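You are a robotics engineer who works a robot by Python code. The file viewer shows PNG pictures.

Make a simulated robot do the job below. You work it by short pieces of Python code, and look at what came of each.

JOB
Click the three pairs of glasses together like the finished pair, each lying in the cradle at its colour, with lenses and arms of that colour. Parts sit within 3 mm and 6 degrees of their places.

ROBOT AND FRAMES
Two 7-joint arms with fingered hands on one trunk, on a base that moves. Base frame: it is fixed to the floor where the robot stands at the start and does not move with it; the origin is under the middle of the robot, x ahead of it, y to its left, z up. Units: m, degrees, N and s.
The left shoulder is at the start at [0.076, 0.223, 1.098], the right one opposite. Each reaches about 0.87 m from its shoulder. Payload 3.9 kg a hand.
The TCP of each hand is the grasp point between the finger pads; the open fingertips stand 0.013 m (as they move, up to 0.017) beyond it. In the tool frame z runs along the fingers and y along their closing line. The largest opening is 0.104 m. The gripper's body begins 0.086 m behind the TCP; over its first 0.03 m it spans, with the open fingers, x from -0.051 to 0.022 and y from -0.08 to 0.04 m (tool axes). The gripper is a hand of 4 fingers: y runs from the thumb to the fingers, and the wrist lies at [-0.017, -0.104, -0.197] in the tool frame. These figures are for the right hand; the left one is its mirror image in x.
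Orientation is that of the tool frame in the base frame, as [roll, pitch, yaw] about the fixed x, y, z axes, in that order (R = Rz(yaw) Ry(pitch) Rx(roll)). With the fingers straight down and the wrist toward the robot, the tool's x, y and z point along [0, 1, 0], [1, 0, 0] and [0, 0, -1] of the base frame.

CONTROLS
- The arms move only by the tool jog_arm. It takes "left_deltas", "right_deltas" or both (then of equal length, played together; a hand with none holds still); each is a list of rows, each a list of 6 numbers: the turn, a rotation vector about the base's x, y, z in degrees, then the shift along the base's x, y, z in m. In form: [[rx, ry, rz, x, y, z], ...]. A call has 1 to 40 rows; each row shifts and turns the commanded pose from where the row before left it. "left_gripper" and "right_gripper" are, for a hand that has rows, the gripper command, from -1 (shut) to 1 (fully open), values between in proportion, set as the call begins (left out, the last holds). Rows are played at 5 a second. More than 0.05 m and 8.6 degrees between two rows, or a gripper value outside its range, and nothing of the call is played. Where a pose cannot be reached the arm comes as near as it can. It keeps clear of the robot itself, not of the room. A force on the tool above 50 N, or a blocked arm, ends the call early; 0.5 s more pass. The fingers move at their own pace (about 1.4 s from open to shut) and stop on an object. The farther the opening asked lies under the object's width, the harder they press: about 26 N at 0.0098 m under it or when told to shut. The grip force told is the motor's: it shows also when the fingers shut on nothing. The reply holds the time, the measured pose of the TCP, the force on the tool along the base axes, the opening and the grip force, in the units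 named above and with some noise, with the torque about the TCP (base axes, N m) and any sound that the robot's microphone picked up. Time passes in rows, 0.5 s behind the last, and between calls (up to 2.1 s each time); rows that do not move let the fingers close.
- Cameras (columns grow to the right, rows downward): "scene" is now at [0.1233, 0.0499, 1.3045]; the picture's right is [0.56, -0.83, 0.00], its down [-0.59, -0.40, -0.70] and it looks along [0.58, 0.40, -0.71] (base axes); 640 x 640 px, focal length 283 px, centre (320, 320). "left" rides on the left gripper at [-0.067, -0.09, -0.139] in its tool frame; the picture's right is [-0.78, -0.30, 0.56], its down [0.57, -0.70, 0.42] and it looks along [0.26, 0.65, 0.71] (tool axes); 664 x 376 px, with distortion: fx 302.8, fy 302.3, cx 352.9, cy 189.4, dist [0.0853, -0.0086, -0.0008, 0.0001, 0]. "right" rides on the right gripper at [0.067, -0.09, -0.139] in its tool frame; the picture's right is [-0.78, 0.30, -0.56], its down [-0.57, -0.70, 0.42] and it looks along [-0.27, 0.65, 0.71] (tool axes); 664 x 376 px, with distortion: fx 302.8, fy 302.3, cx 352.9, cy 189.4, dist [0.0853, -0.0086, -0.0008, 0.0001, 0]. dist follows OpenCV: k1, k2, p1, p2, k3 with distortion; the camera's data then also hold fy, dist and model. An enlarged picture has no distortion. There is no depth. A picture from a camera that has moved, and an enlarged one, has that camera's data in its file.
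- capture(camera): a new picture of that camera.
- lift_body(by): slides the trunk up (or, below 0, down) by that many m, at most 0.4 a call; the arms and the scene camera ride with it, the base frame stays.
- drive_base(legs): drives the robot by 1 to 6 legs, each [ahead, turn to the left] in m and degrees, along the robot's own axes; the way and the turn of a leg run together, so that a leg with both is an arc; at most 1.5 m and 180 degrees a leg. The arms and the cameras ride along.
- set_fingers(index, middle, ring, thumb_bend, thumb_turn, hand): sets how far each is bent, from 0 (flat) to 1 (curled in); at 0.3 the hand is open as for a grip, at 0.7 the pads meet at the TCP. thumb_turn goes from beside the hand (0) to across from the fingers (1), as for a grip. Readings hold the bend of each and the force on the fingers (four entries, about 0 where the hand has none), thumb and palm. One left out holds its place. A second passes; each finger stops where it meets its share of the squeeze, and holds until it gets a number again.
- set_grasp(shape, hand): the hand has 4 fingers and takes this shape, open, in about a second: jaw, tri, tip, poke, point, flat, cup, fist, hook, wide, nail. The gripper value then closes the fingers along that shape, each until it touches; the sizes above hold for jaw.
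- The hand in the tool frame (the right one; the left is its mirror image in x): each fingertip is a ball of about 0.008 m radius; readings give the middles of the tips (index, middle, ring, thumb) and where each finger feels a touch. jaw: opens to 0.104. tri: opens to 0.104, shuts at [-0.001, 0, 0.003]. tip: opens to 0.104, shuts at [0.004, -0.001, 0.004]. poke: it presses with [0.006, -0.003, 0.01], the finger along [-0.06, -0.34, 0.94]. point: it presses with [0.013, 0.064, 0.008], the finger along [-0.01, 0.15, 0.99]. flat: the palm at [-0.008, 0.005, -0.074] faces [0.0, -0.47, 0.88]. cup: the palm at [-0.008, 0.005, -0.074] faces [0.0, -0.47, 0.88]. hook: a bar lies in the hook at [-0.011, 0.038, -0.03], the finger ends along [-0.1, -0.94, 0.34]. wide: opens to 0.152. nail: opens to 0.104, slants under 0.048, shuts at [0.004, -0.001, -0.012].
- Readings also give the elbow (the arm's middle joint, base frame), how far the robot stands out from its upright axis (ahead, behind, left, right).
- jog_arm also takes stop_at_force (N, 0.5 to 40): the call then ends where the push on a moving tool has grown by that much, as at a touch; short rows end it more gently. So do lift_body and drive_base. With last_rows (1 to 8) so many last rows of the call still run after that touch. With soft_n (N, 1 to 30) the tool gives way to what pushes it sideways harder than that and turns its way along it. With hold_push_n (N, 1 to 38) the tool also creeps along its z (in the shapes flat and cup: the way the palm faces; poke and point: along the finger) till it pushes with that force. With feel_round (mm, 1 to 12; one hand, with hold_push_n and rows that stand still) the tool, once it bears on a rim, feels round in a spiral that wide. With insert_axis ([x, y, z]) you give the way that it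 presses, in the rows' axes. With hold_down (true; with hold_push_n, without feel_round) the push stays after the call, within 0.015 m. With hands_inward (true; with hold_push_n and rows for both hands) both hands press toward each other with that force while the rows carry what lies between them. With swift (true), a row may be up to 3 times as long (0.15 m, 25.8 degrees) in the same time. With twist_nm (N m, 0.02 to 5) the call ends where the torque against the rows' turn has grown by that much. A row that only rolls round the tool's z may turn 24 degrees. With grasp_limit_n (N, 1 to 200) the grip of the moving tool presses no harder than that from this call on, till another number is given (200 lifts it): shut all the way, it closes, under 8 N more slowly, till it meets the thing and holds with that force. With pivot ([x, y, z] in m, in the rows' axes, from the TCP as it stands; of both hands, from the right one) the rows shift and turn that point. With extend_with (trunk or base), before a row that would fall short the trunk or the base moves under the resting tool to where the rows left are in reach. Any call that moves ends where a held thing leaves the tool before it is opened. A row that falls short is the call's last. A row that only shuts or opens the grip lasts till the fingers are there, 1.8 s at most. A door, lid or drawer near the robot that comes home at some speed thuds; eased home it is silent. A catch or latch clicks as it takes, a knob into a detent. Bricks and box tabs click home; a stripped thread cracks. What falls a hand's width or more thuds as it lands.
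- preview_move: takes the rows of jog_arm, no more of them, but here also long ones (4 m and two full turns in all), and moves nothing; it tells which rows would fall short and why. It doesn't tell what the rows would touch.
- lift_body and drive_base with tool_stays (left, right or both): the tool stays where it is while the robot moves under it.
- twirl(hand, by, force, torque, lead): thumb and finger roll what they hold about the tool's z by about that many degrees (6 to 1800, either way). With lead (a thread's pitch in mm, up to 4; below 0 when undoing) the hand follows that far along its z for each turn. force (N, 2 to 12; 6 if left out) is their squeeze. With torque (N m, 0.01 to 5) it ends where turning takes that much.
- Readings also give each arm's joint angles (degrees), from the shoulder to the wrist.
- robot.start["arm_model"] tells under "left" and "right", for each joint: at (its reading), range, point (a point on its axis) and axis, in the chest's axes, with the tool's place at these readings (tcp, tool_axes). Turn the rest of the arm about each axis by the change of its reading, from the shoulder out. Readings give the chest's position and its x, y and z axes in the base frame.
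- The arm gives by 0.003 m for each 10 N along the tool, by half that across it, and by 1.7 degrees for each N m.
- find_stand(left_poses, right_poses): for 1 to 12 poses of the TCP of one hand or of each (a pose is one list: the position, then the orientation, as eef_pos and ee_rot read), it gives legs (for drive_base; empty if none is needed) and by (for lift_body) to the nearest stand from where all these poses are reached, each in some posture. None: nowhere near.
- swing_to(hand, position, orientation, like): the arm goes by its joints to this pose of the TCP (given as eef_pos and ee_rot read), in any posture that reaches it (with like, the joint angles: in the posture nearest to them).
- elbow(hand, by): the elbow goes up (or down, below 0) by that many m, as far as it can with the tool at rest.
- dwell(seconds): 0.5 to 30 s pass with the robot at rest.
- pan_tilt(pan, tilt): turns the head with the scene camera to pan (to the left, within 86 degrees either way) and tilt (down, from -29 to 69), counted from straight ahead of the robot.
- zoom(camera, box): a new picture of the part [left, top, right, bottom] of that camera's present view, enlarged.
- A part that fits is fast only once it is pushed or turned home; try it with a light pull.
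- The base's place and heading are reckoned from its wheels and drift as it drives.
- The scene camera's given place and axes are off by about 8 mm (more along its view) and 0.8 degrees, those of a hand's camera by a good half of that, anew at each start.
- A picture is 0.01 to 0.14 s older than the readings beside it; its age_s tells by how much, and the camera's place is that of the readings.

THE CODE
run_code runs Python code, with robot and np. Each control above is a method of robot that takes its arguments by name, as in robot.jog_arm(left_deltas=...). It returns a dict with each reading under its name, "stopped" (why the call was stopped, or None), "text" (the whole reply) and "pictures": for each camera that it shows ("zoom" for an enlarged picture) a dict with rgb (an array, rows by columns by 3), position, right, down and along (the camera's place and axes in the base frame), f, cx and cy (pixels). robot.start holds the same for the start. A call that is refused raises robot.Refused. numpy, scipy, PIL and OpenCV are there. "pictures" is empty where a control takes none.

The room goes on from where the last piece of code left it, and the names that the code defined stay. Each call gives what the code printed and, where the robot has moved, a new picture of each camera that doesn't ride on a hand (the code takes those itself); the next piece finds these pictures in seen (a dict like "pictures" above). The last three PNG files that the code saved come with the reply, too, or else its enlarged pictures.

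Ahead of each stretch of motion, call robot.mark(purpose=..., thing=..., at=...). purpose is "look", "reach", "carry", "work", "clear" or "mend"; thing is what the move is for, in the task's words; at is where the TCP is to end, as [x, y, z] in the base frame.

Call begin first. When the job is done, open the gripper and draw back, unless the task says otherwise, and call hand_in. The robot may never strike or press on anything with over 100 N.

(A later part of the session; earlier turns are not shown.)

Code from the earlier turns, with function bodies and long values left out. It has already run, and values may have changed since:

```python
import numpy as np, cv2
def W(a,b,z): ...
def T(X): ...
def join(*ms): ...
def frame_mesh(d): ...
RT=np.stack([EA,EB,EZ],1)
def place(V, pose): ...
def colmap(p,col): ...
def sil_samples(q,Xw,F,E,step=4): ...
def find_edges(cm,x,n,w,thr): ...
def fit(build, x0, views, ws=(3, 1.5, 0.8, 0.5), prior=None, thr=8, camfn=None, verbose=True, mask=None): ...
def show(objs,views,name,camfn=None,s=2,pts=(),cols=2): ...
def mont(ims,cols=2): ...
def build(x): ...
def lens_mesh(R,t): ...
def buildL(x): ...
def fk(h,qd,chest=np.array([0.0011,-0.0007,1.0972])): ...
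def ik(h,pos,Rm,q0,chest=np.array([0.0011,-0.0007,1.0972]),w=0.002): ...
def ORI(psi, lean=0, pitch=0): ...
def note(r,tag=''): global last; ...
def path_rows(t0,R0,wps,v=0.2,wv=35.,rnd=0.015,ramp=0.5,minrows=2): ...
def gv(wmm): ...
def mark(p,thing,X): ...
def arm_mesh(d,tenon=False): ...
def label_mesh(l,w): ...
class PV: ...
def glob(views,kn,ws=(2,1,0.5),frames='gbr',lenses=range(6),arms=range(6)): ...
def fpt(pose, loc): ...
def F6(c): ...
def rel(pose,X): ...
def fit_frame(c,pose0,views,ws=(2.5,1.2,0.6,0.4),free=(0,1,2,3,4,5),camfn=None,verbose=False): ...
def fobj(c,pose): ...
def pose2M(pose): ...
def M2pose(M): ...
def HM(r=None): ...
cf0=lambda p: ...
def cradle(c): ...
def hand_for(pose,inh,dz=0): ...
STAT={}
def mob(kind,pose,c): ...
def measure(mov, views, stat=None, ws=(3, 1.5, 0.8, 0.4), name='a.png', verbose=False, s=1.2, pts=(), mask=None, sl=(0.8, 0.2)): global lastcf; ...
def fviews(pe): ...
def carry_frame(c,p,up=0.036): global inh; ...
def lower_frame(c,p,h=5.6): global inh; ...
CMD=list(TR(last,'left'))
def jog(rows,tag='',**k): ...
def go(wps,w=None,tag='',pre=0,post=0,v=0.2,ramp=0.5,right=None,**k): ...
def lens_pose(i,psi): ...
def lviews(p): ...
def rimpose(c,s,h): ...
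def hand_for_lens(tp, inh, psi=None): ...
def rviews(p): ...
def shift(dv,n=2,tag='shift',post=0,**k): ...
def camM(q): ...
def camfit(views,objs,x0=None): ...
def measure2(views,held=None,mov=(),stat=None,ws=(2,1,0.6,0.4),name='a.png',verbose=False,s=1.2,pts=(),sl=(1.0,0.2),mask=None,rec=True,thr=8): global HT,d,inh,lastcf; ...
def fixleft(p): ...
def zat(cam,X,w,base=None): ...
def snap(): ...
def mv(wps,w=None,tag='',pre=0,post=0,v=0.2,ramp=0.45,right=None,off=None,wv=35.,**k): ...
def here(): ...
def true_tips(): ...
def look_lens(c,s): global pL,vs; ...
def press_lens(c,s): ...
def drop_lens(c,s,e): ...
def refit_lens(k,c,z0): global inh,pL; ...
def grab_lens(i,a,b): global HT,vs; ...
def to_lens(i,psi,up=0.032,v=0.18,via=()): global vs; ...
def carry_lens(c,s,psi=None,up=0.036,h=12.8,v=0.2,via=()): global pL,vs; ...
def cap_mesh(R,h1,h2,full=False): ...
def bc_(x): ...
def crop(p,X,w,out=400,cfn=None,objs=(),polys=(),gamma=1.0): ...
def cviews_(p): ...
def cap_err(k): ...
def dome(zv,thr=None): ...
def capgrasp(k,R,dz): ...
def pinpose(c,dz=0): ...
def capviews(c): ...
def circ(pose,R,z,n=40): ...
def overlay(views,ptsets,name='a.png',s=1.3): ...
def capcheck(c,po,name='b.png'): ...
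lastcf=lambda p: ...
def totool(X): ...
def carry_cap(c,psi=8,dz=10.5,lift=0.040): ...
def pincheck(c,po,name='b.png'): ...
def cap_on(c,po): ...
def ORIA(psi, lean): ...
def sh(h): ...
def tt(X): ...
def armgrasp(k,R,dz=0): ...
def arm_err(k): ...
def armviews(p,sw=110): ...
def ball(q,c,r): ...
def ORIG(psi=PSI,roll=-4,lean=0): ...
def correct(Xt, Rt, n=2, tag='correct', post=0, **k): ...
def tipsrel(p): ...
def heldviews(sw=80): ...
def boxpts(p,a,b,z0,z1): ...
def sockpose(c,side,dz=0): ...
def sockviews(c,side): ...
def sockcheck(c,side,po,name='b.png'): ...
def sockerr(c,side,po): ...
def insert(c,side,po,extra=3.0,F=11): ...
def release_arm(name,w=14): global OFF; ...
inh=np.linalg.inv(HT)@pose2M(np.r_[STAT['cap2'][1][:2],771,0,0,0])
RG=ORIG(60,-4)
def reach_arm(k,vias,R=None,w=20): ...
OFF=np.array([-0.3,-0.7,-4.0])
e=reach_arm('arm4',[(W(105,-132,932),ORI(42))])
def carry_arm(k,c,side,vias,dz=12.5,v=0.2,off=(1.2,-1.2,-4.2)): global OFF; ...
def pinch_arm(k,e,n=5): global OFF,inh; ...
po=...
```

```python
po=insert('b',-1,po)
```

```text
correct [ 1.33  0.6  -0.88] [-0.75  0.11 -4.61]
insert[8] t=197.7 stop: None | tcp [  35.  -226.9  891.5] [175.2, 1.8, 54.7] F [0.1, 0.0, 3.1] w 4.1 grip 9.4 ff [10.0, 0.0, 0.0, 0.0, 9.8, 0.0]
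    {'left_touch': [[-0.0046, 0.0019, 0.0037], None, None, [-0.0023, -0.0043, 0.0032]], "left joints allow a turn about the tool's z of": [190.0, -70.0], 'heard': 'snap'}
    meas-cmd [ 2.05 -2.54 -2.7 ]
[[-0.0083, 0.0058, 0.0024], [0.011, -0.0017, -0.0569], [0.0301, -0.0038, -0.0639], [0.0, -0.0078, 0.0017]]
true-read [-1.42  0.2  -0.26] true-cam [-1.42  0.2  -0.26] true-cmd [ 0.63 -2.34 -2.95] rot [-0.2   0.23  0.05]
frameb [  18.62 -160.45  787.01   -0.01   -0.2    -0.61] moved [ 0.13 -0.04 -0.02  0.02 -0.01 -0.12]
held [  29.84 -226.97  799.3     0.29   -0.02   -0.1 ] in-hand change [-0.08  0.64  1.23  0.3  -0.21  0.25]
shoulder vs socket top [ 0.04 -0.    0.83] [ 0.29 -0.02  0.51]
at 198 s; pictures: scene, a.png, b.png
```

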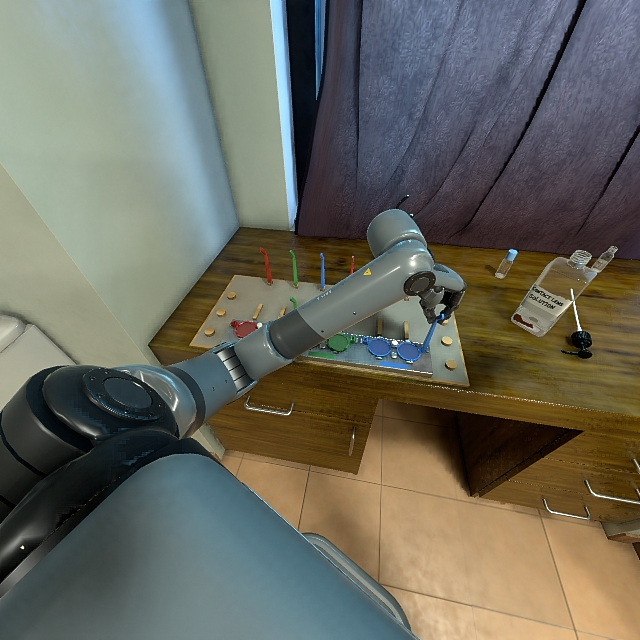

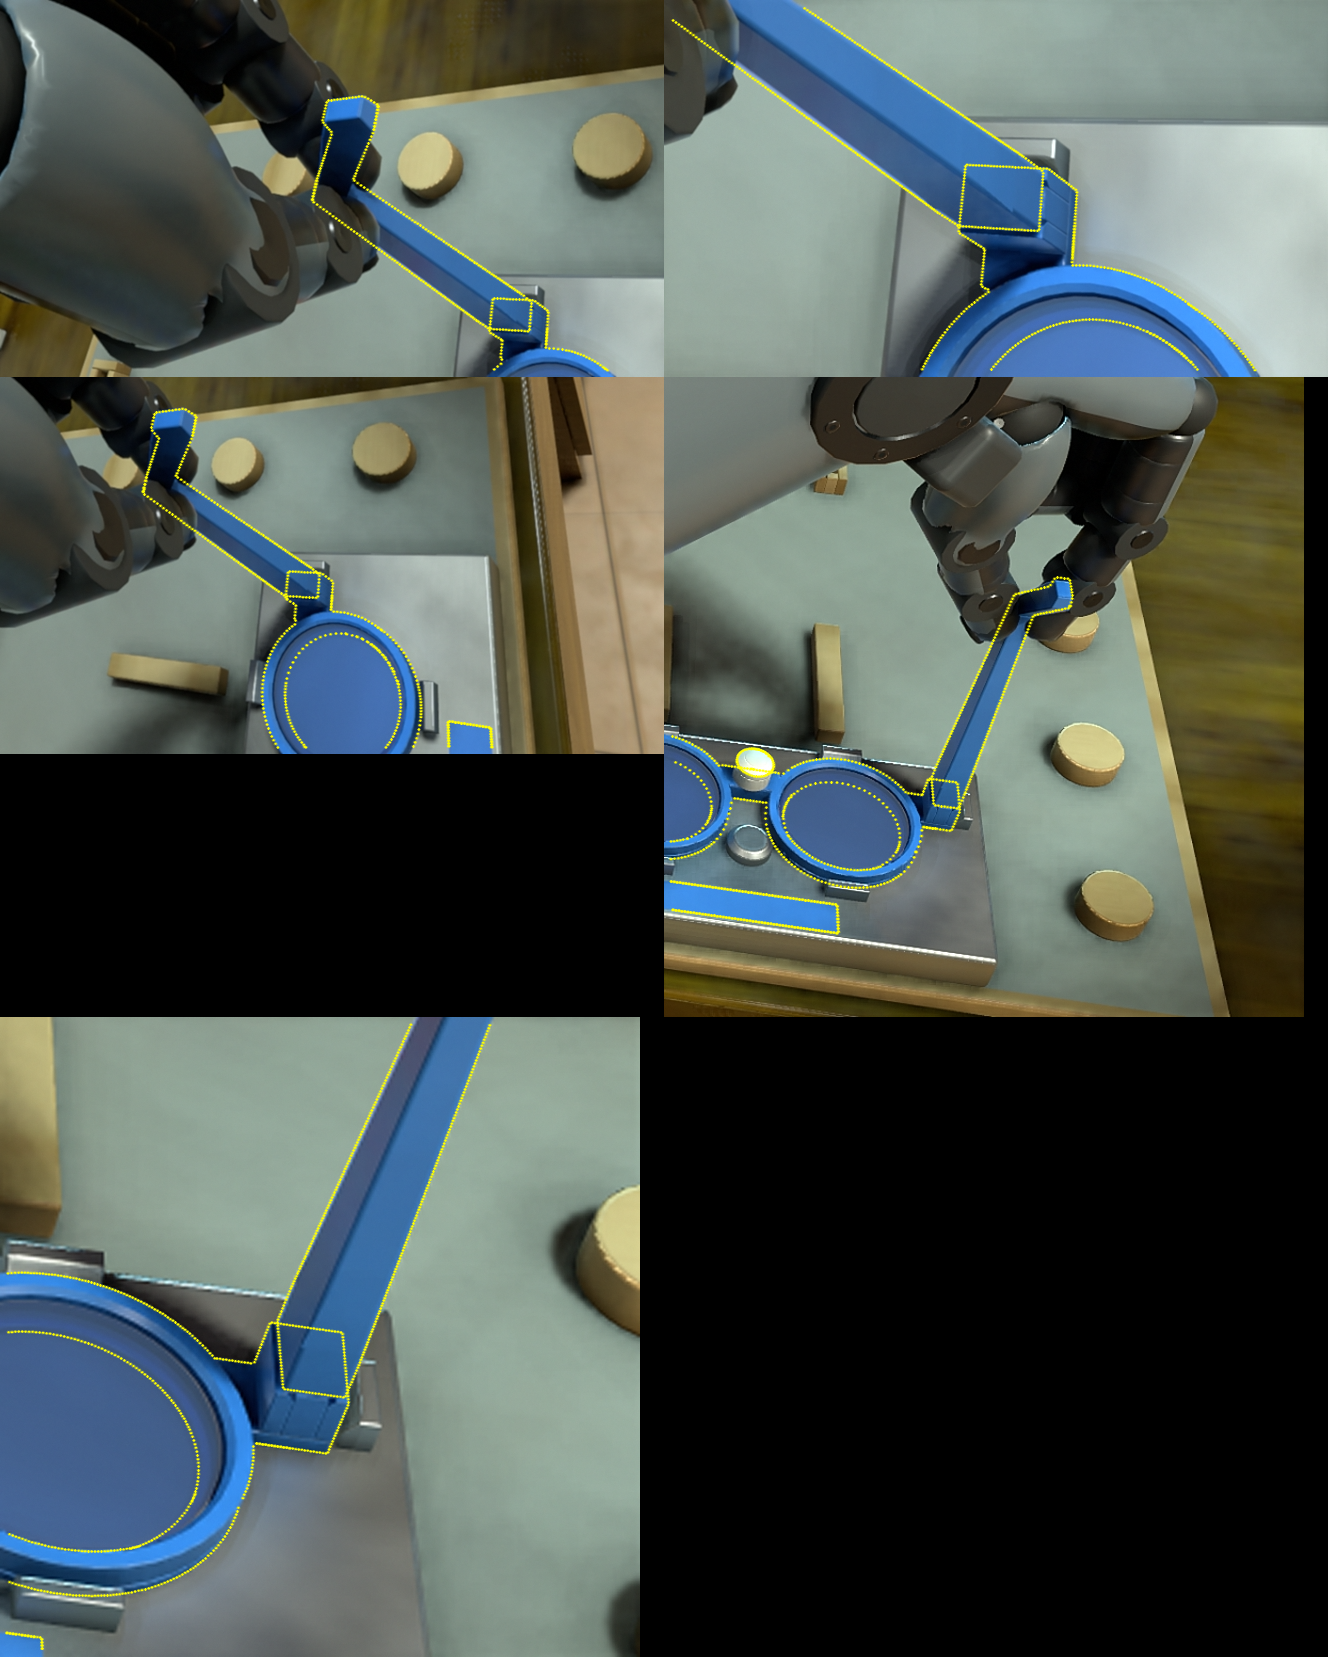

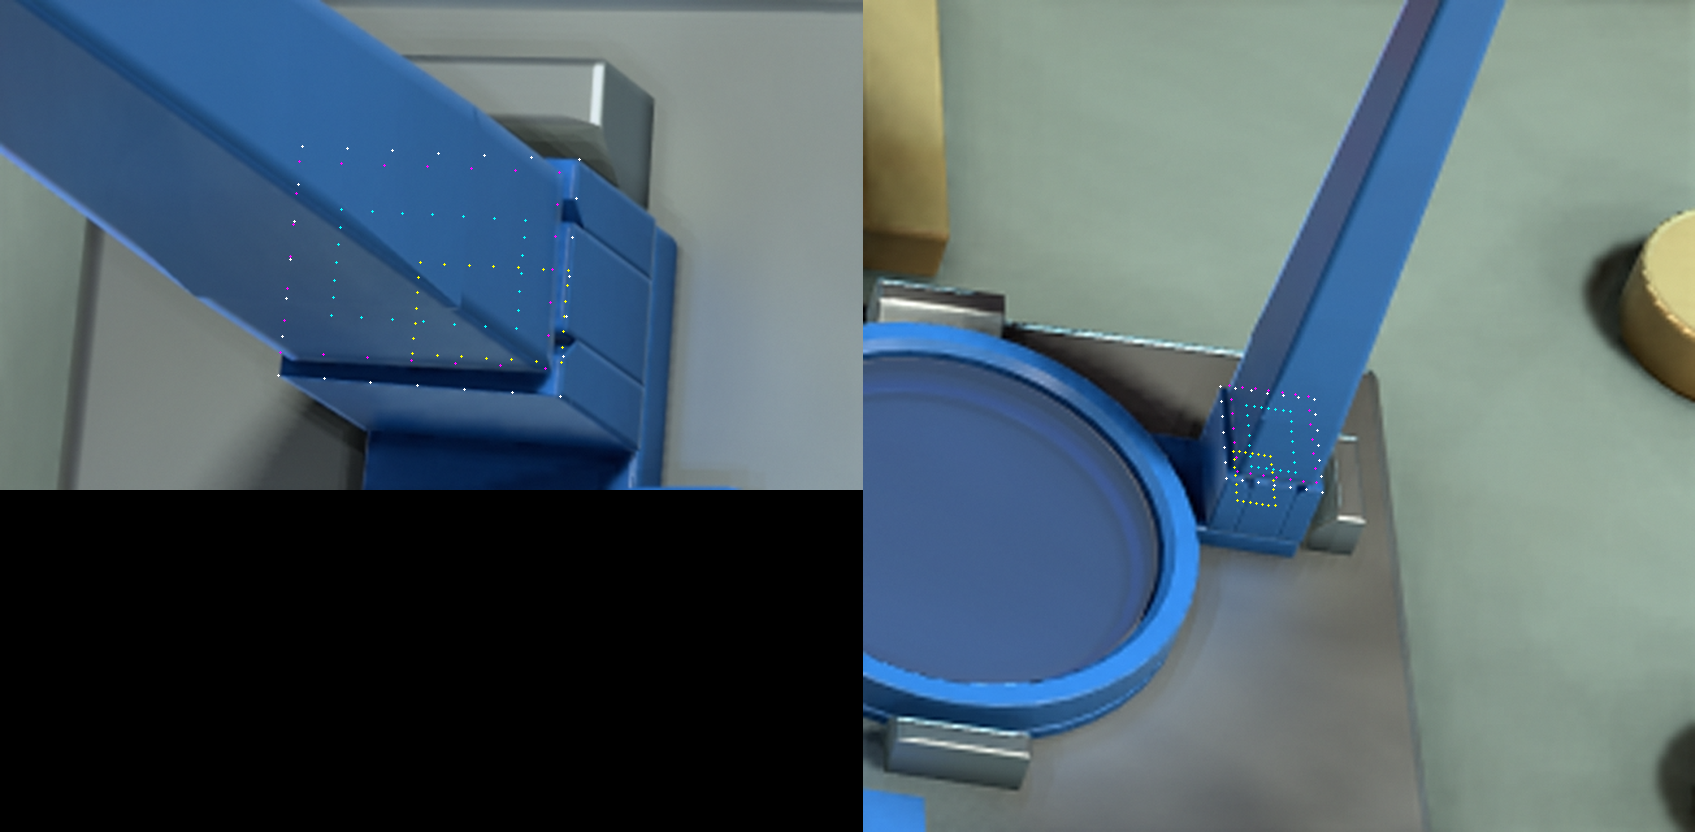

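```python
STAT['bR']=('arm',sockpose('b',-1,0.8),'b')
X0=release_arm('blue arm',w=20)
OFF=np.array([0.3,-1.6,-4.7]); X0=CMD[0]+RT@OFF/1000
e=reach_arm('arm2',[(X0+RT@np.array([42,0,8])/1000,CMD[1],0.1),(W(115,-140,930),RG)],w=None)
```

```text
open[2] t=198.6 stop: None | tcp [  34.7 -225.7  889.9] [175.3, 1.8, 54.7] F [-0.1, -0.2, 0.6] w 8.7 grip 0.2 ff [0.0, 0.0, 0.0, 0.1, 0.0, 0.0]
    {"left joints allow a turn about the tool's z of": [190.0, -70.0]}
    meas-cmd [ 1.73 -1.3  -6.3 ]
[[-0.0089, 0.0093, 0.0037], [0.011, -0.0017, -0.0569], [0.0301, -0.0038, -0.0639], [0.0004, -0.0116, 0.0025]]
to arm2[17] t=202.5 stop: None | tcp [230.8  41.5 872.9] [176.4, 2.1, 54.5] F [-0.3, 0.2, 0.0] w 19.9 grip 0.0 ff [0.1, 0.0, 0.0, 0.0, 0.1, 0.1]
    {"left joints allow a turn about the tool's z of": [40.0, -170.0]}
    meas-cmd [ 1.12 -1.75 -5.33]
    read-target [ 0.82 -0.15 -0.63] elbow [-139.  209.  958.] chest z 1.096 [34.0, 46.3, 2.8, 77.2, 67.6, -82.6, -32.1]
[[-0.008, 0.0169, 0.0043], [0.0105, -0.0037, -0.0454], [0.0304, -0.0066, -0.0541], [0.0006, -0.0193, 0.0025]]
true-read [-1.6   0.26 -0.22] true-cam [-1.6   0.26 -0.22] true-cmd [-0.48 -1.48 -5.55] rot [-0.21 -0.01  0.3 ]
arm2 [225.93  41.46 779.25   0.12   0.42  -0.24] moved [ 0.18  0.13 -0.29  0.09  0.17 -0.56]
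err [-1.2158  0.0964 -0.5533]
at 202 s; pictures: scene, a.png
```

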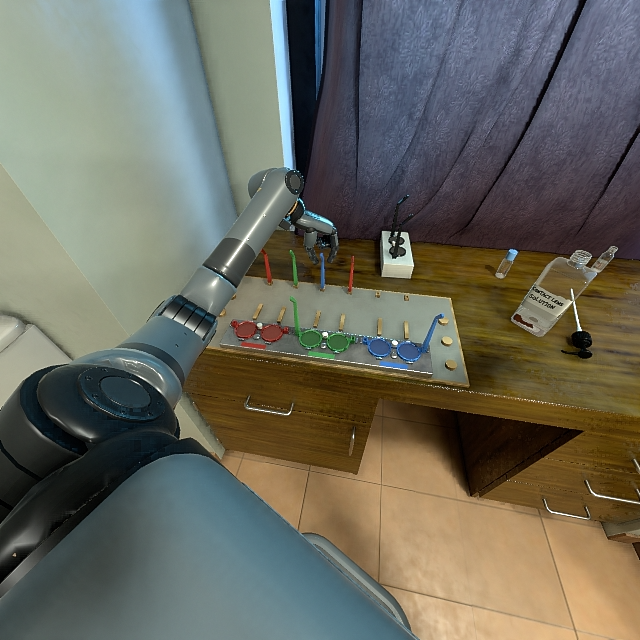

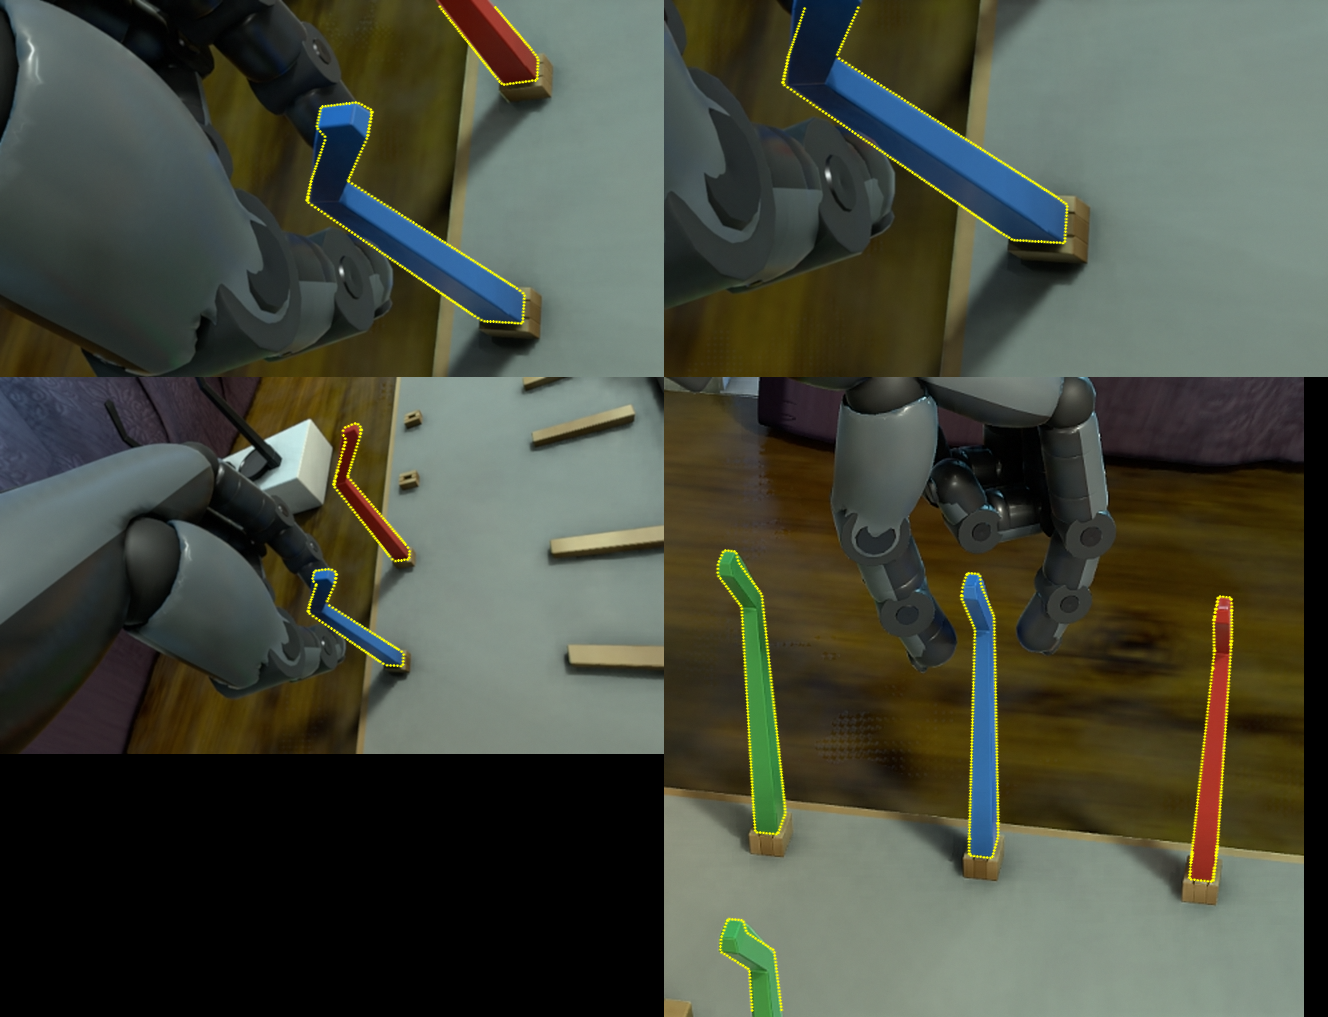

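```python
def settle(k):
    global inh
    p=STAT[k][1].copy(); p[5]*=0.2; inh=np.linalg.inv(HT)@pose2M(p)
if pinch_arm('arm2',e+np.array([-0.3,0,0]),4):
    settle('arm2'); po=carry_arm('arm2','b',1,[],off=(0.8,-1.5,-5.3))
```

```text
pinch[5] t=203.9 stop: None | tcp [232.5  41.3 873.3] [176.4, 2.1, 54.6] F [0.0, 0.3, 0.1] w 2.1 grip 10.1 ff [7.8, 0.1, 0.0, 0.0, 7.7, 0.0]
    {'left_mean force': [0.18, -0.1, 0.08], 'left_touch': [[-0.0055, 0.0045, 0.0028], None, None, [-0.0018, -0.0007, 0.0031]], "left joints allow a turn about the tool's z of": [40.0, -170.0]}
    meas-cmd [ 1.27 -1.85 -5.48]
[[-0.0069, 0.0086, 0.0038], [0.0112, -0.0032, -0.0491], [0.0295, -0.0077, -0.0571], [0.0006, -0.0058, 0.0014]]
true-read [-1.05 -0.29 -0.2 ] true-cam [-1.05 -0.29 -0.2 ] true-cmd [ 0.22 -2.14 -5.68] rot [-0.17  0.15  0.36]
arm2 [226.82  41.29 779.46   1.53   0.85  -4.19] moved [ 0.89 -0.18  0.2   1.41  0.43 -3.95]
tips [array([ 2.5, -8.8, 91. ]), array([ 0.5,  7.5, 91.7])]
at 204 s; pictures: scene, c.png
```

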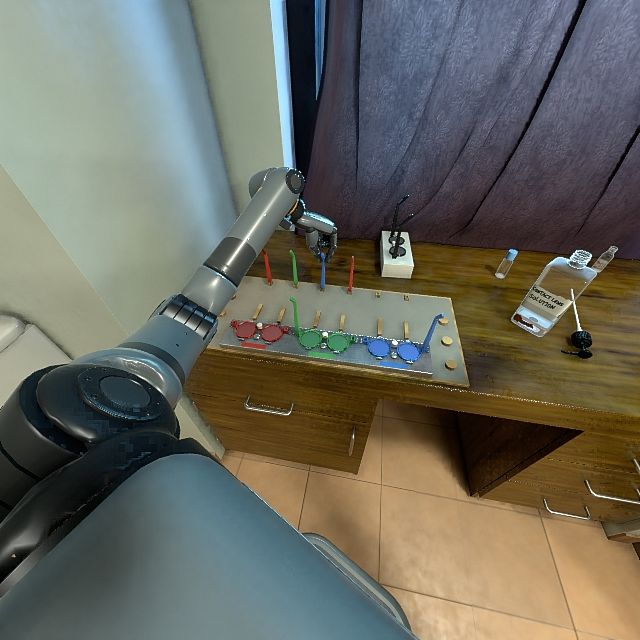

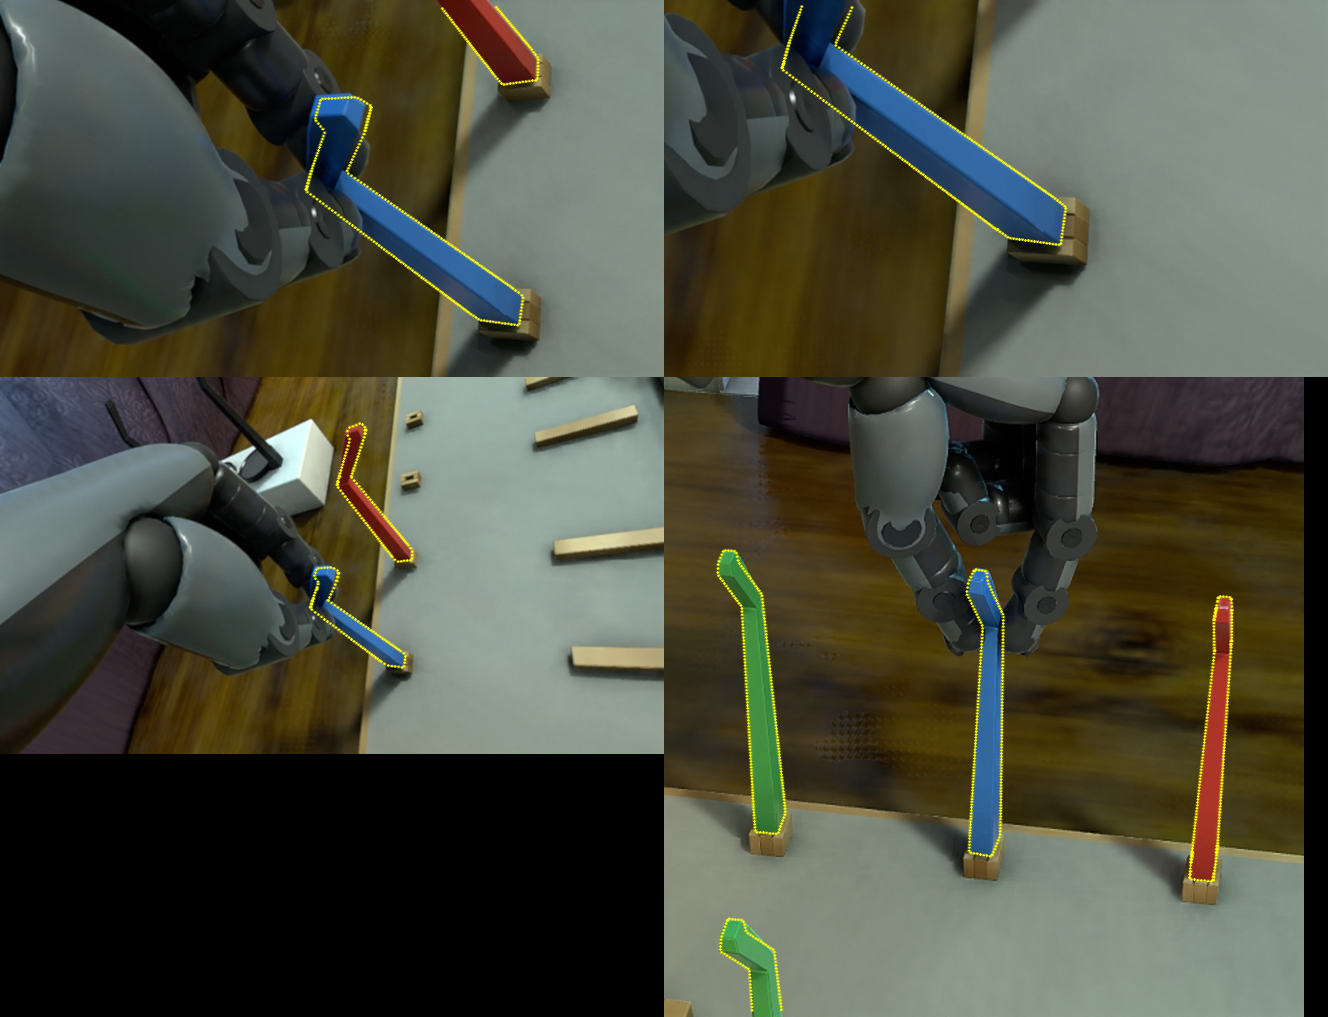

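```python
measure2(armviews(STAT['arm2'][1],80),mov=[('arm2',[0.5,0.5,0.3,1,1,4])],ws=(4,2.5,1.2,0.6),s=1.0,name='c.png',thr=5)
print(tipsrel(STAT['arm2'][1]))
```

```text
true-read [-1.65 -0.16 -0.18] true-cam [-1.65 -0.16 -0.18] true-cmd [-0.38 -2.01 -5.66] rot [-0.23 -0.04  0.1 ]
arm2 [226.47  41.35 779.75   1.66   1.09  -4.14] moved [-0.35  0.06  0.29  0.13  0.23  0.05]
[array([ 1.8, -8.5, 90.7]), array([-0.1,  7.8, 91.4])]
at 204 s; pictures: c.png
```

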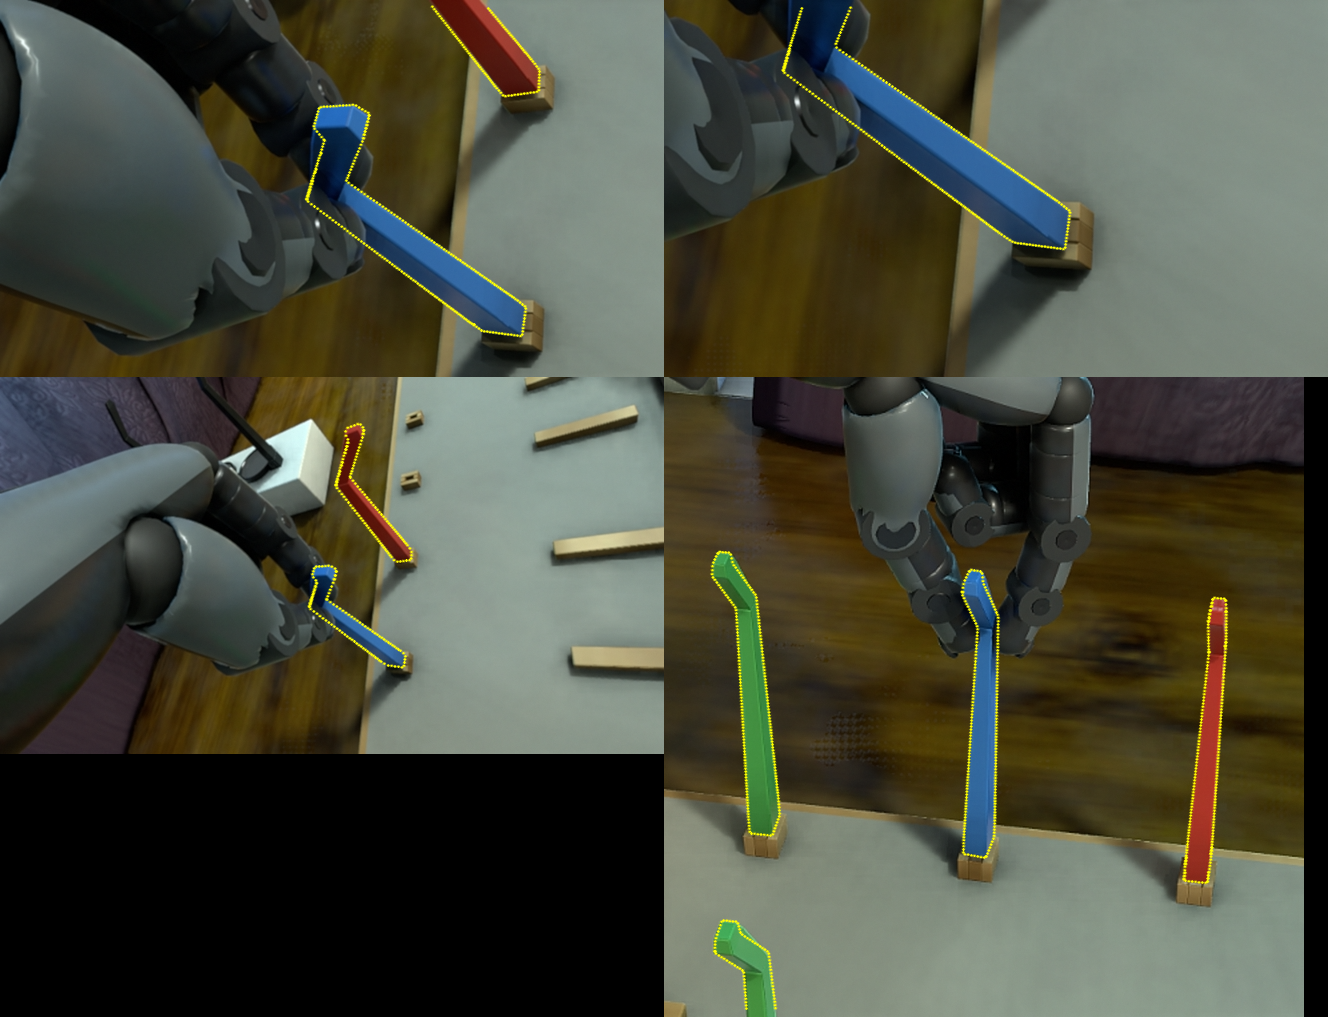

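```python
settle('arm2'); po=carry_arm('arm2','b',1,[],dz=13,off=(0.8,-1.5,-5.3))
```

```text
arm over socket[13] t=206.8 stop: None | tcp [ 32.4 -91.5 904.9] [174.5, 2.2, 54.7] F [0.4, 0.5, -0.2] w 1.3 grip 9.6 ff [8.6, 0.0, 0.0, 0.1, 8.6, 0.0]
    {'left_touch': [[-0.0056, 0.0043, 0.0036], None, None, [-0.0032, -0.0014, 0.0036]], "left joints allow a turn about the tool's z of": [200.0, -70.0]}
    meas-cmd [-0.55 -1.31 -5.24]
    read-target [-1.35  0.19  0.06] elbow [-214.  225.  885.] chest z 1.0962 [15.1, 38.8, -2.2, 128.2, 54.5, -87.3, 2.9]
[[-0.0069, 0.0086, 0.0038], [0.0121, -0.0019, -0.057], [0.0301, -0.0037, -0.0642], [0.0006, -0.0058, 0.0014]]
true-read [0.22 0.11 1.01] true-cam [0.22 0.11 1.01] true-cmd [-0.34 -1.2  -4.24] rot [-0.    0.25  0.18]
frameb [  18.65 -160.47  786.9    -0.03   -0.2    -0.56] moved [ 0.03 -0.02 -0.11 -0.02 -0.    0.05]
held [ 30.12 -93.76 813.3   -0.11  -0.53  -3.3 ] in-hand change [ 0.49  0.13  0.77 -0.11 -0.78 -2.88]
tenon end vs socket mouth [-0.99  0.4   7.19] tilt,yaw [-0.11 -0.53 -2.74]
at 207 s; pictures: scene, a.png, b.png
```

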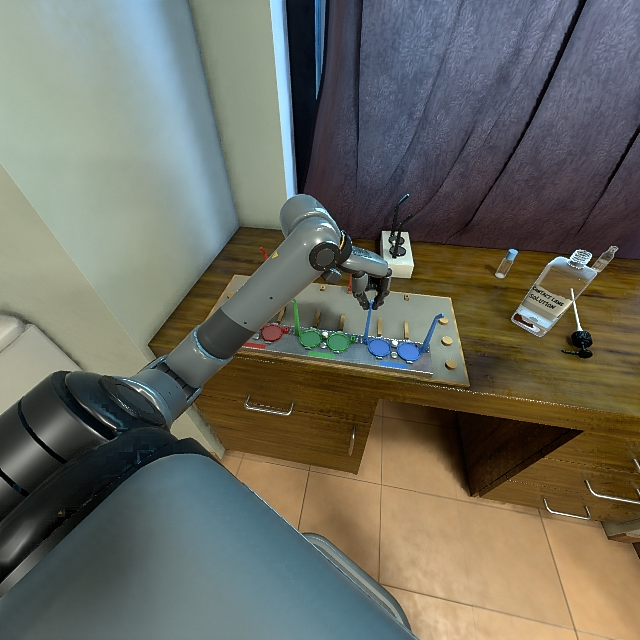

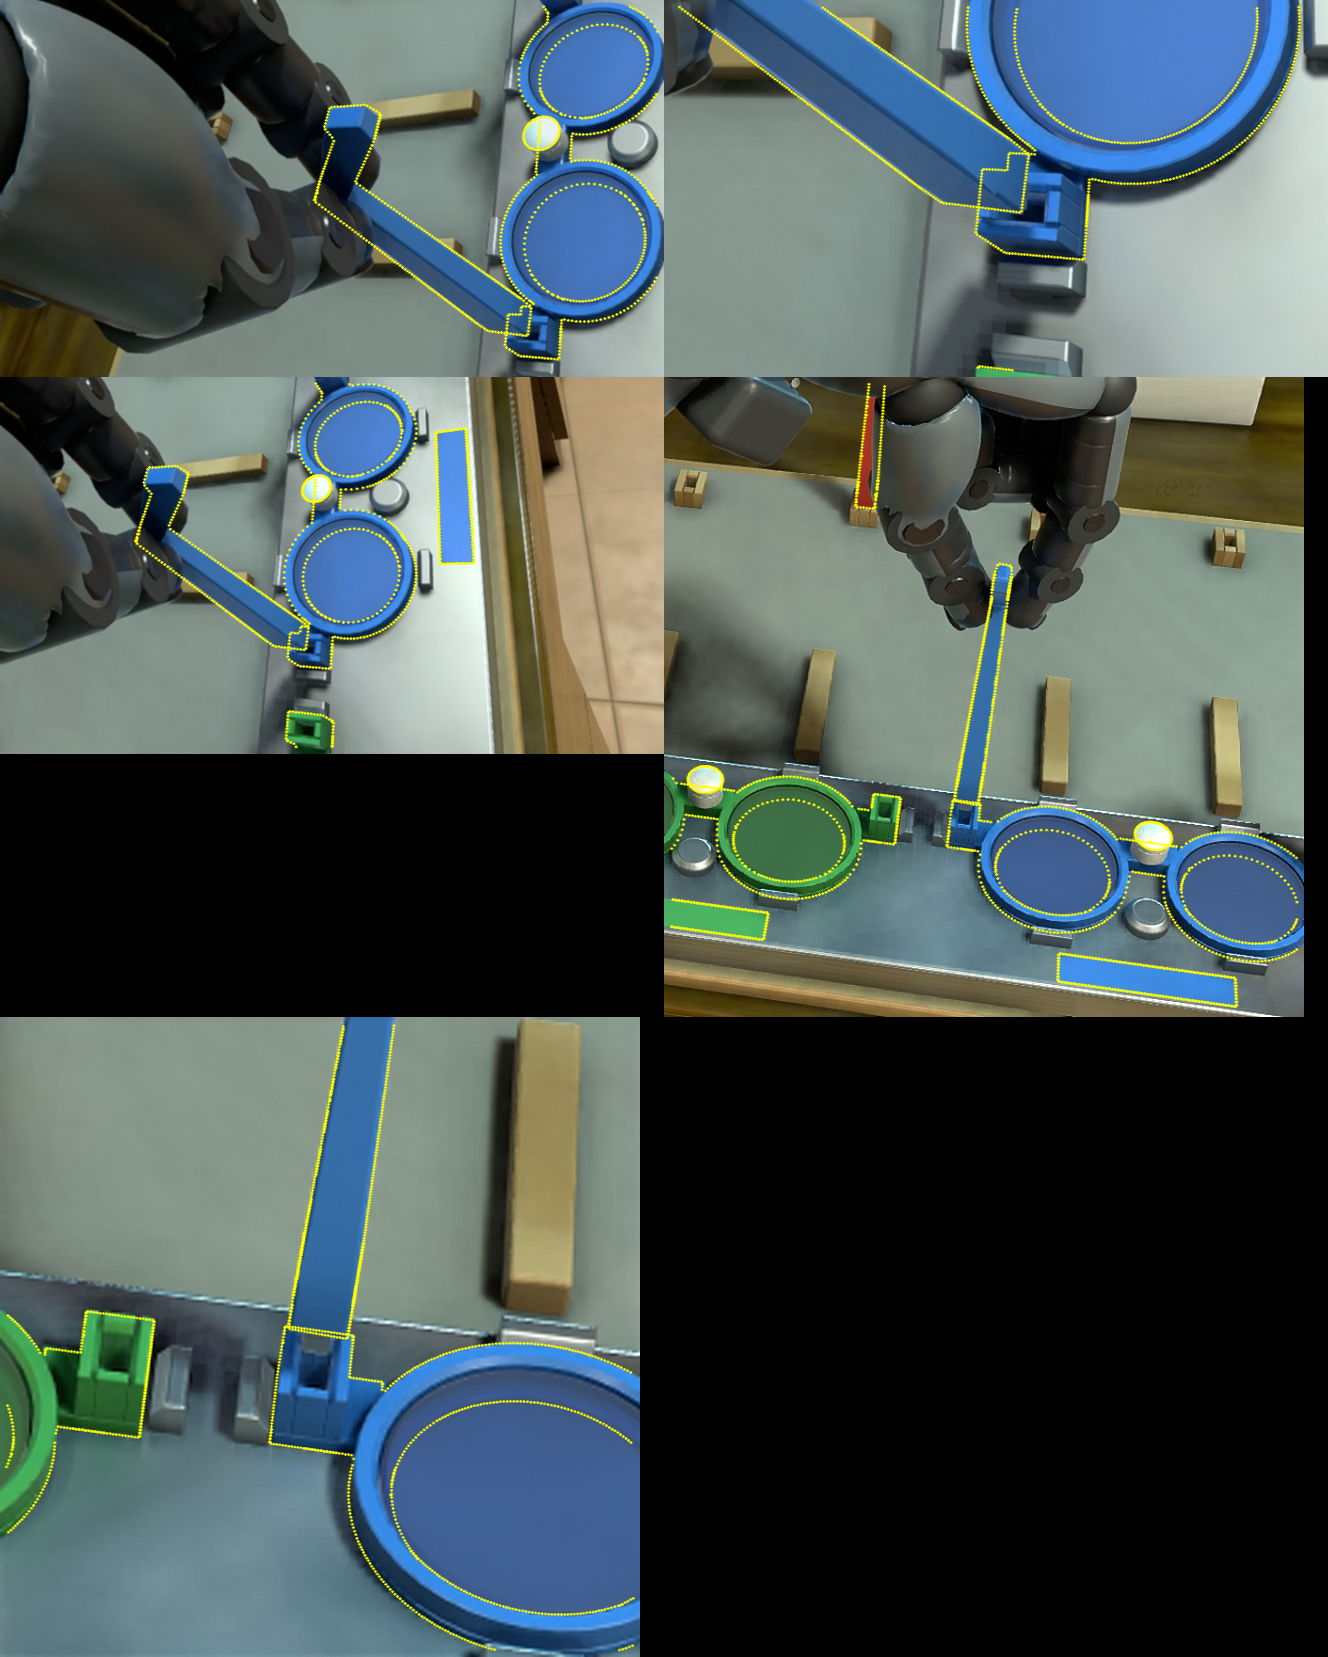

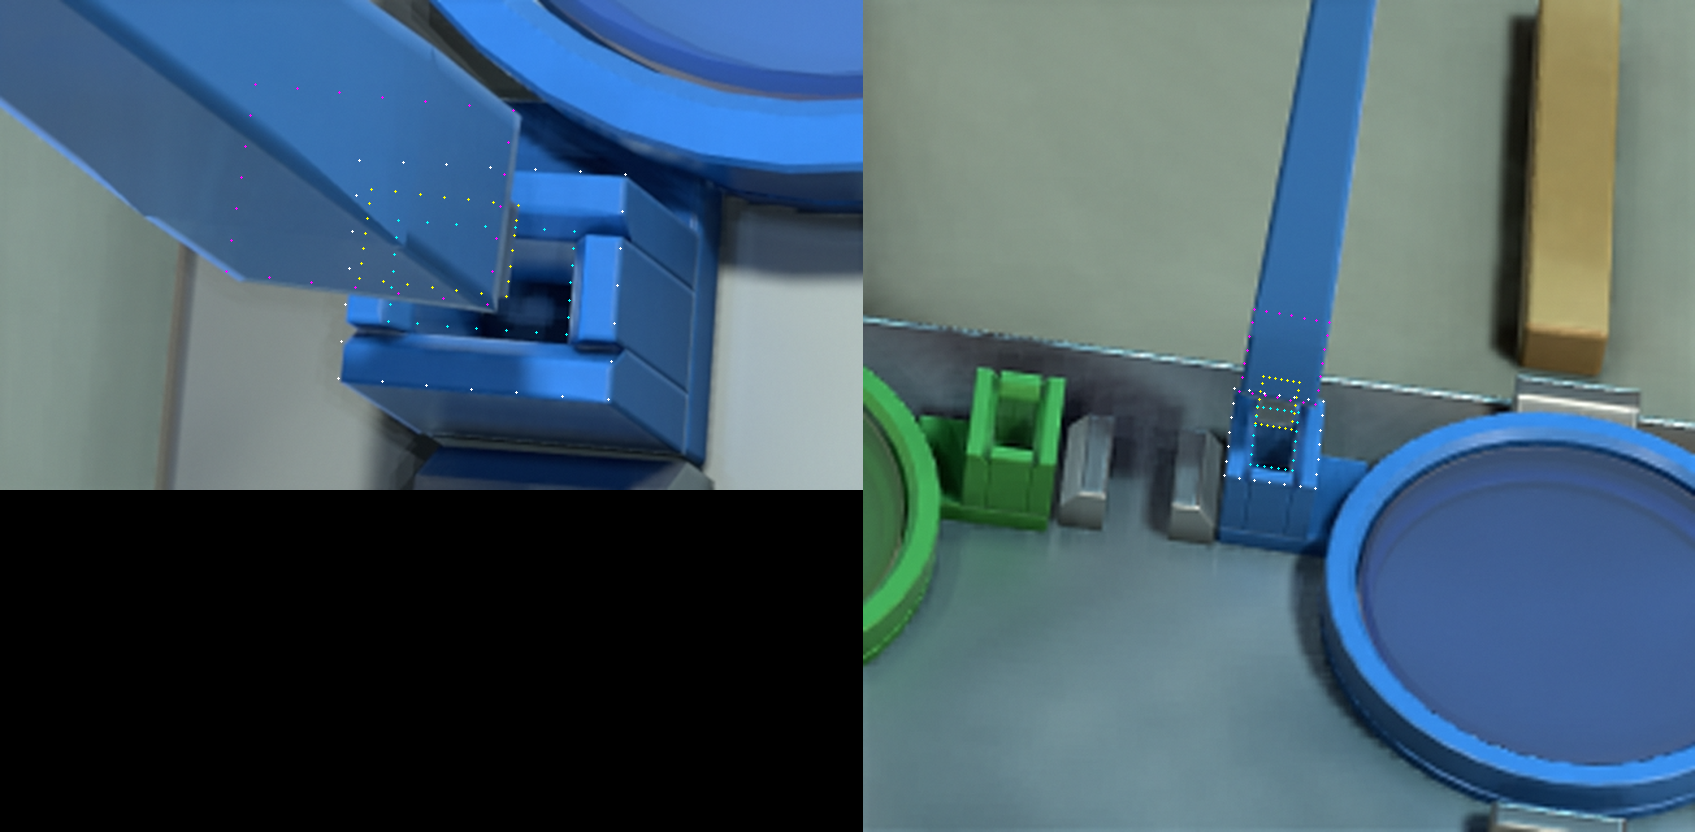

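```python
po=insert('b',1,po)
X=fpt(po,[0,-15,110]); v2=[zat('left',X,240),zat('scene',X,45)]
nb=po+np.array([0.5,-28.6,0,0,0,0])
def armpts(p):
    P=[]
    for z in np.linspace(60,94.9,14):
        for sa in (-1,1):
            for sb in (-1,1): P.append(fpt(p,[sa*4.4,sb*2.6,z]))
    for t in np.linspace(0,1,14):
        for sa in (-1,1):
            for sb in (-1,1): P.append(fpt(p,[sa*4.3-24.4*t,sb*2.5,94.9+30*t]))
    return P
overlay(v2,[(armpts(nb),'yellow')],'c.png',s=1.3)
```

```text
correct [ 1.76 -0.48 -2.52] [0.12 0.53 2.74]
insert[8] t=208.7 stop: None | tcp [ 35.7 -92.  889.5] [174.4, 2.2, 57.4] F [1.6, 1.4, 7.4] w 1.4 grip 9.7 ff [10.1, 0.0, 0.0, 0.1, 10.9, 0.0]
    {'left_touch': [[-0.0047, 0.004, 0.0029], None, None, [-0.0035, -0.0018, 0.0023]], "left joints allow a turn about the tool's z of": [200.0, -70.0], 'heard': 'snap'}
    meas-cmd [ 0.93 -1.41 -2.64]
[[-0.0069, 0.0086, 0.0038], [0.0121, -0.0019, -0.057], [0.0301, -0.0037, -0.0642], [0.0, -0.0065, 0.0023]]
true-read [-0.24  0.12  0.92] true-cam [-0.24  0.12  0.92] true-cmd [ 0.69 -1.3  -1.72] rot [-0.25 -0.34  0.09]
frameb [  18.67 -160.53  786.84   -0.04   -0.2    -0.51] moved [ 0.02 -0.06 -0.06 -0.01  0.    0.05]
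held [ 31.86 -94.83 798.56  -0.2    0.13  -1.89] in-hand change [-1.25 -0.2   0.77  0.03  0.72 -1.24]
shoulder vs socket top [ 0.72 -0.6   0.33] [-0.2   0.13 -1.38]
at 209 s; pictures: scene, a.png, b.png, c.png
```

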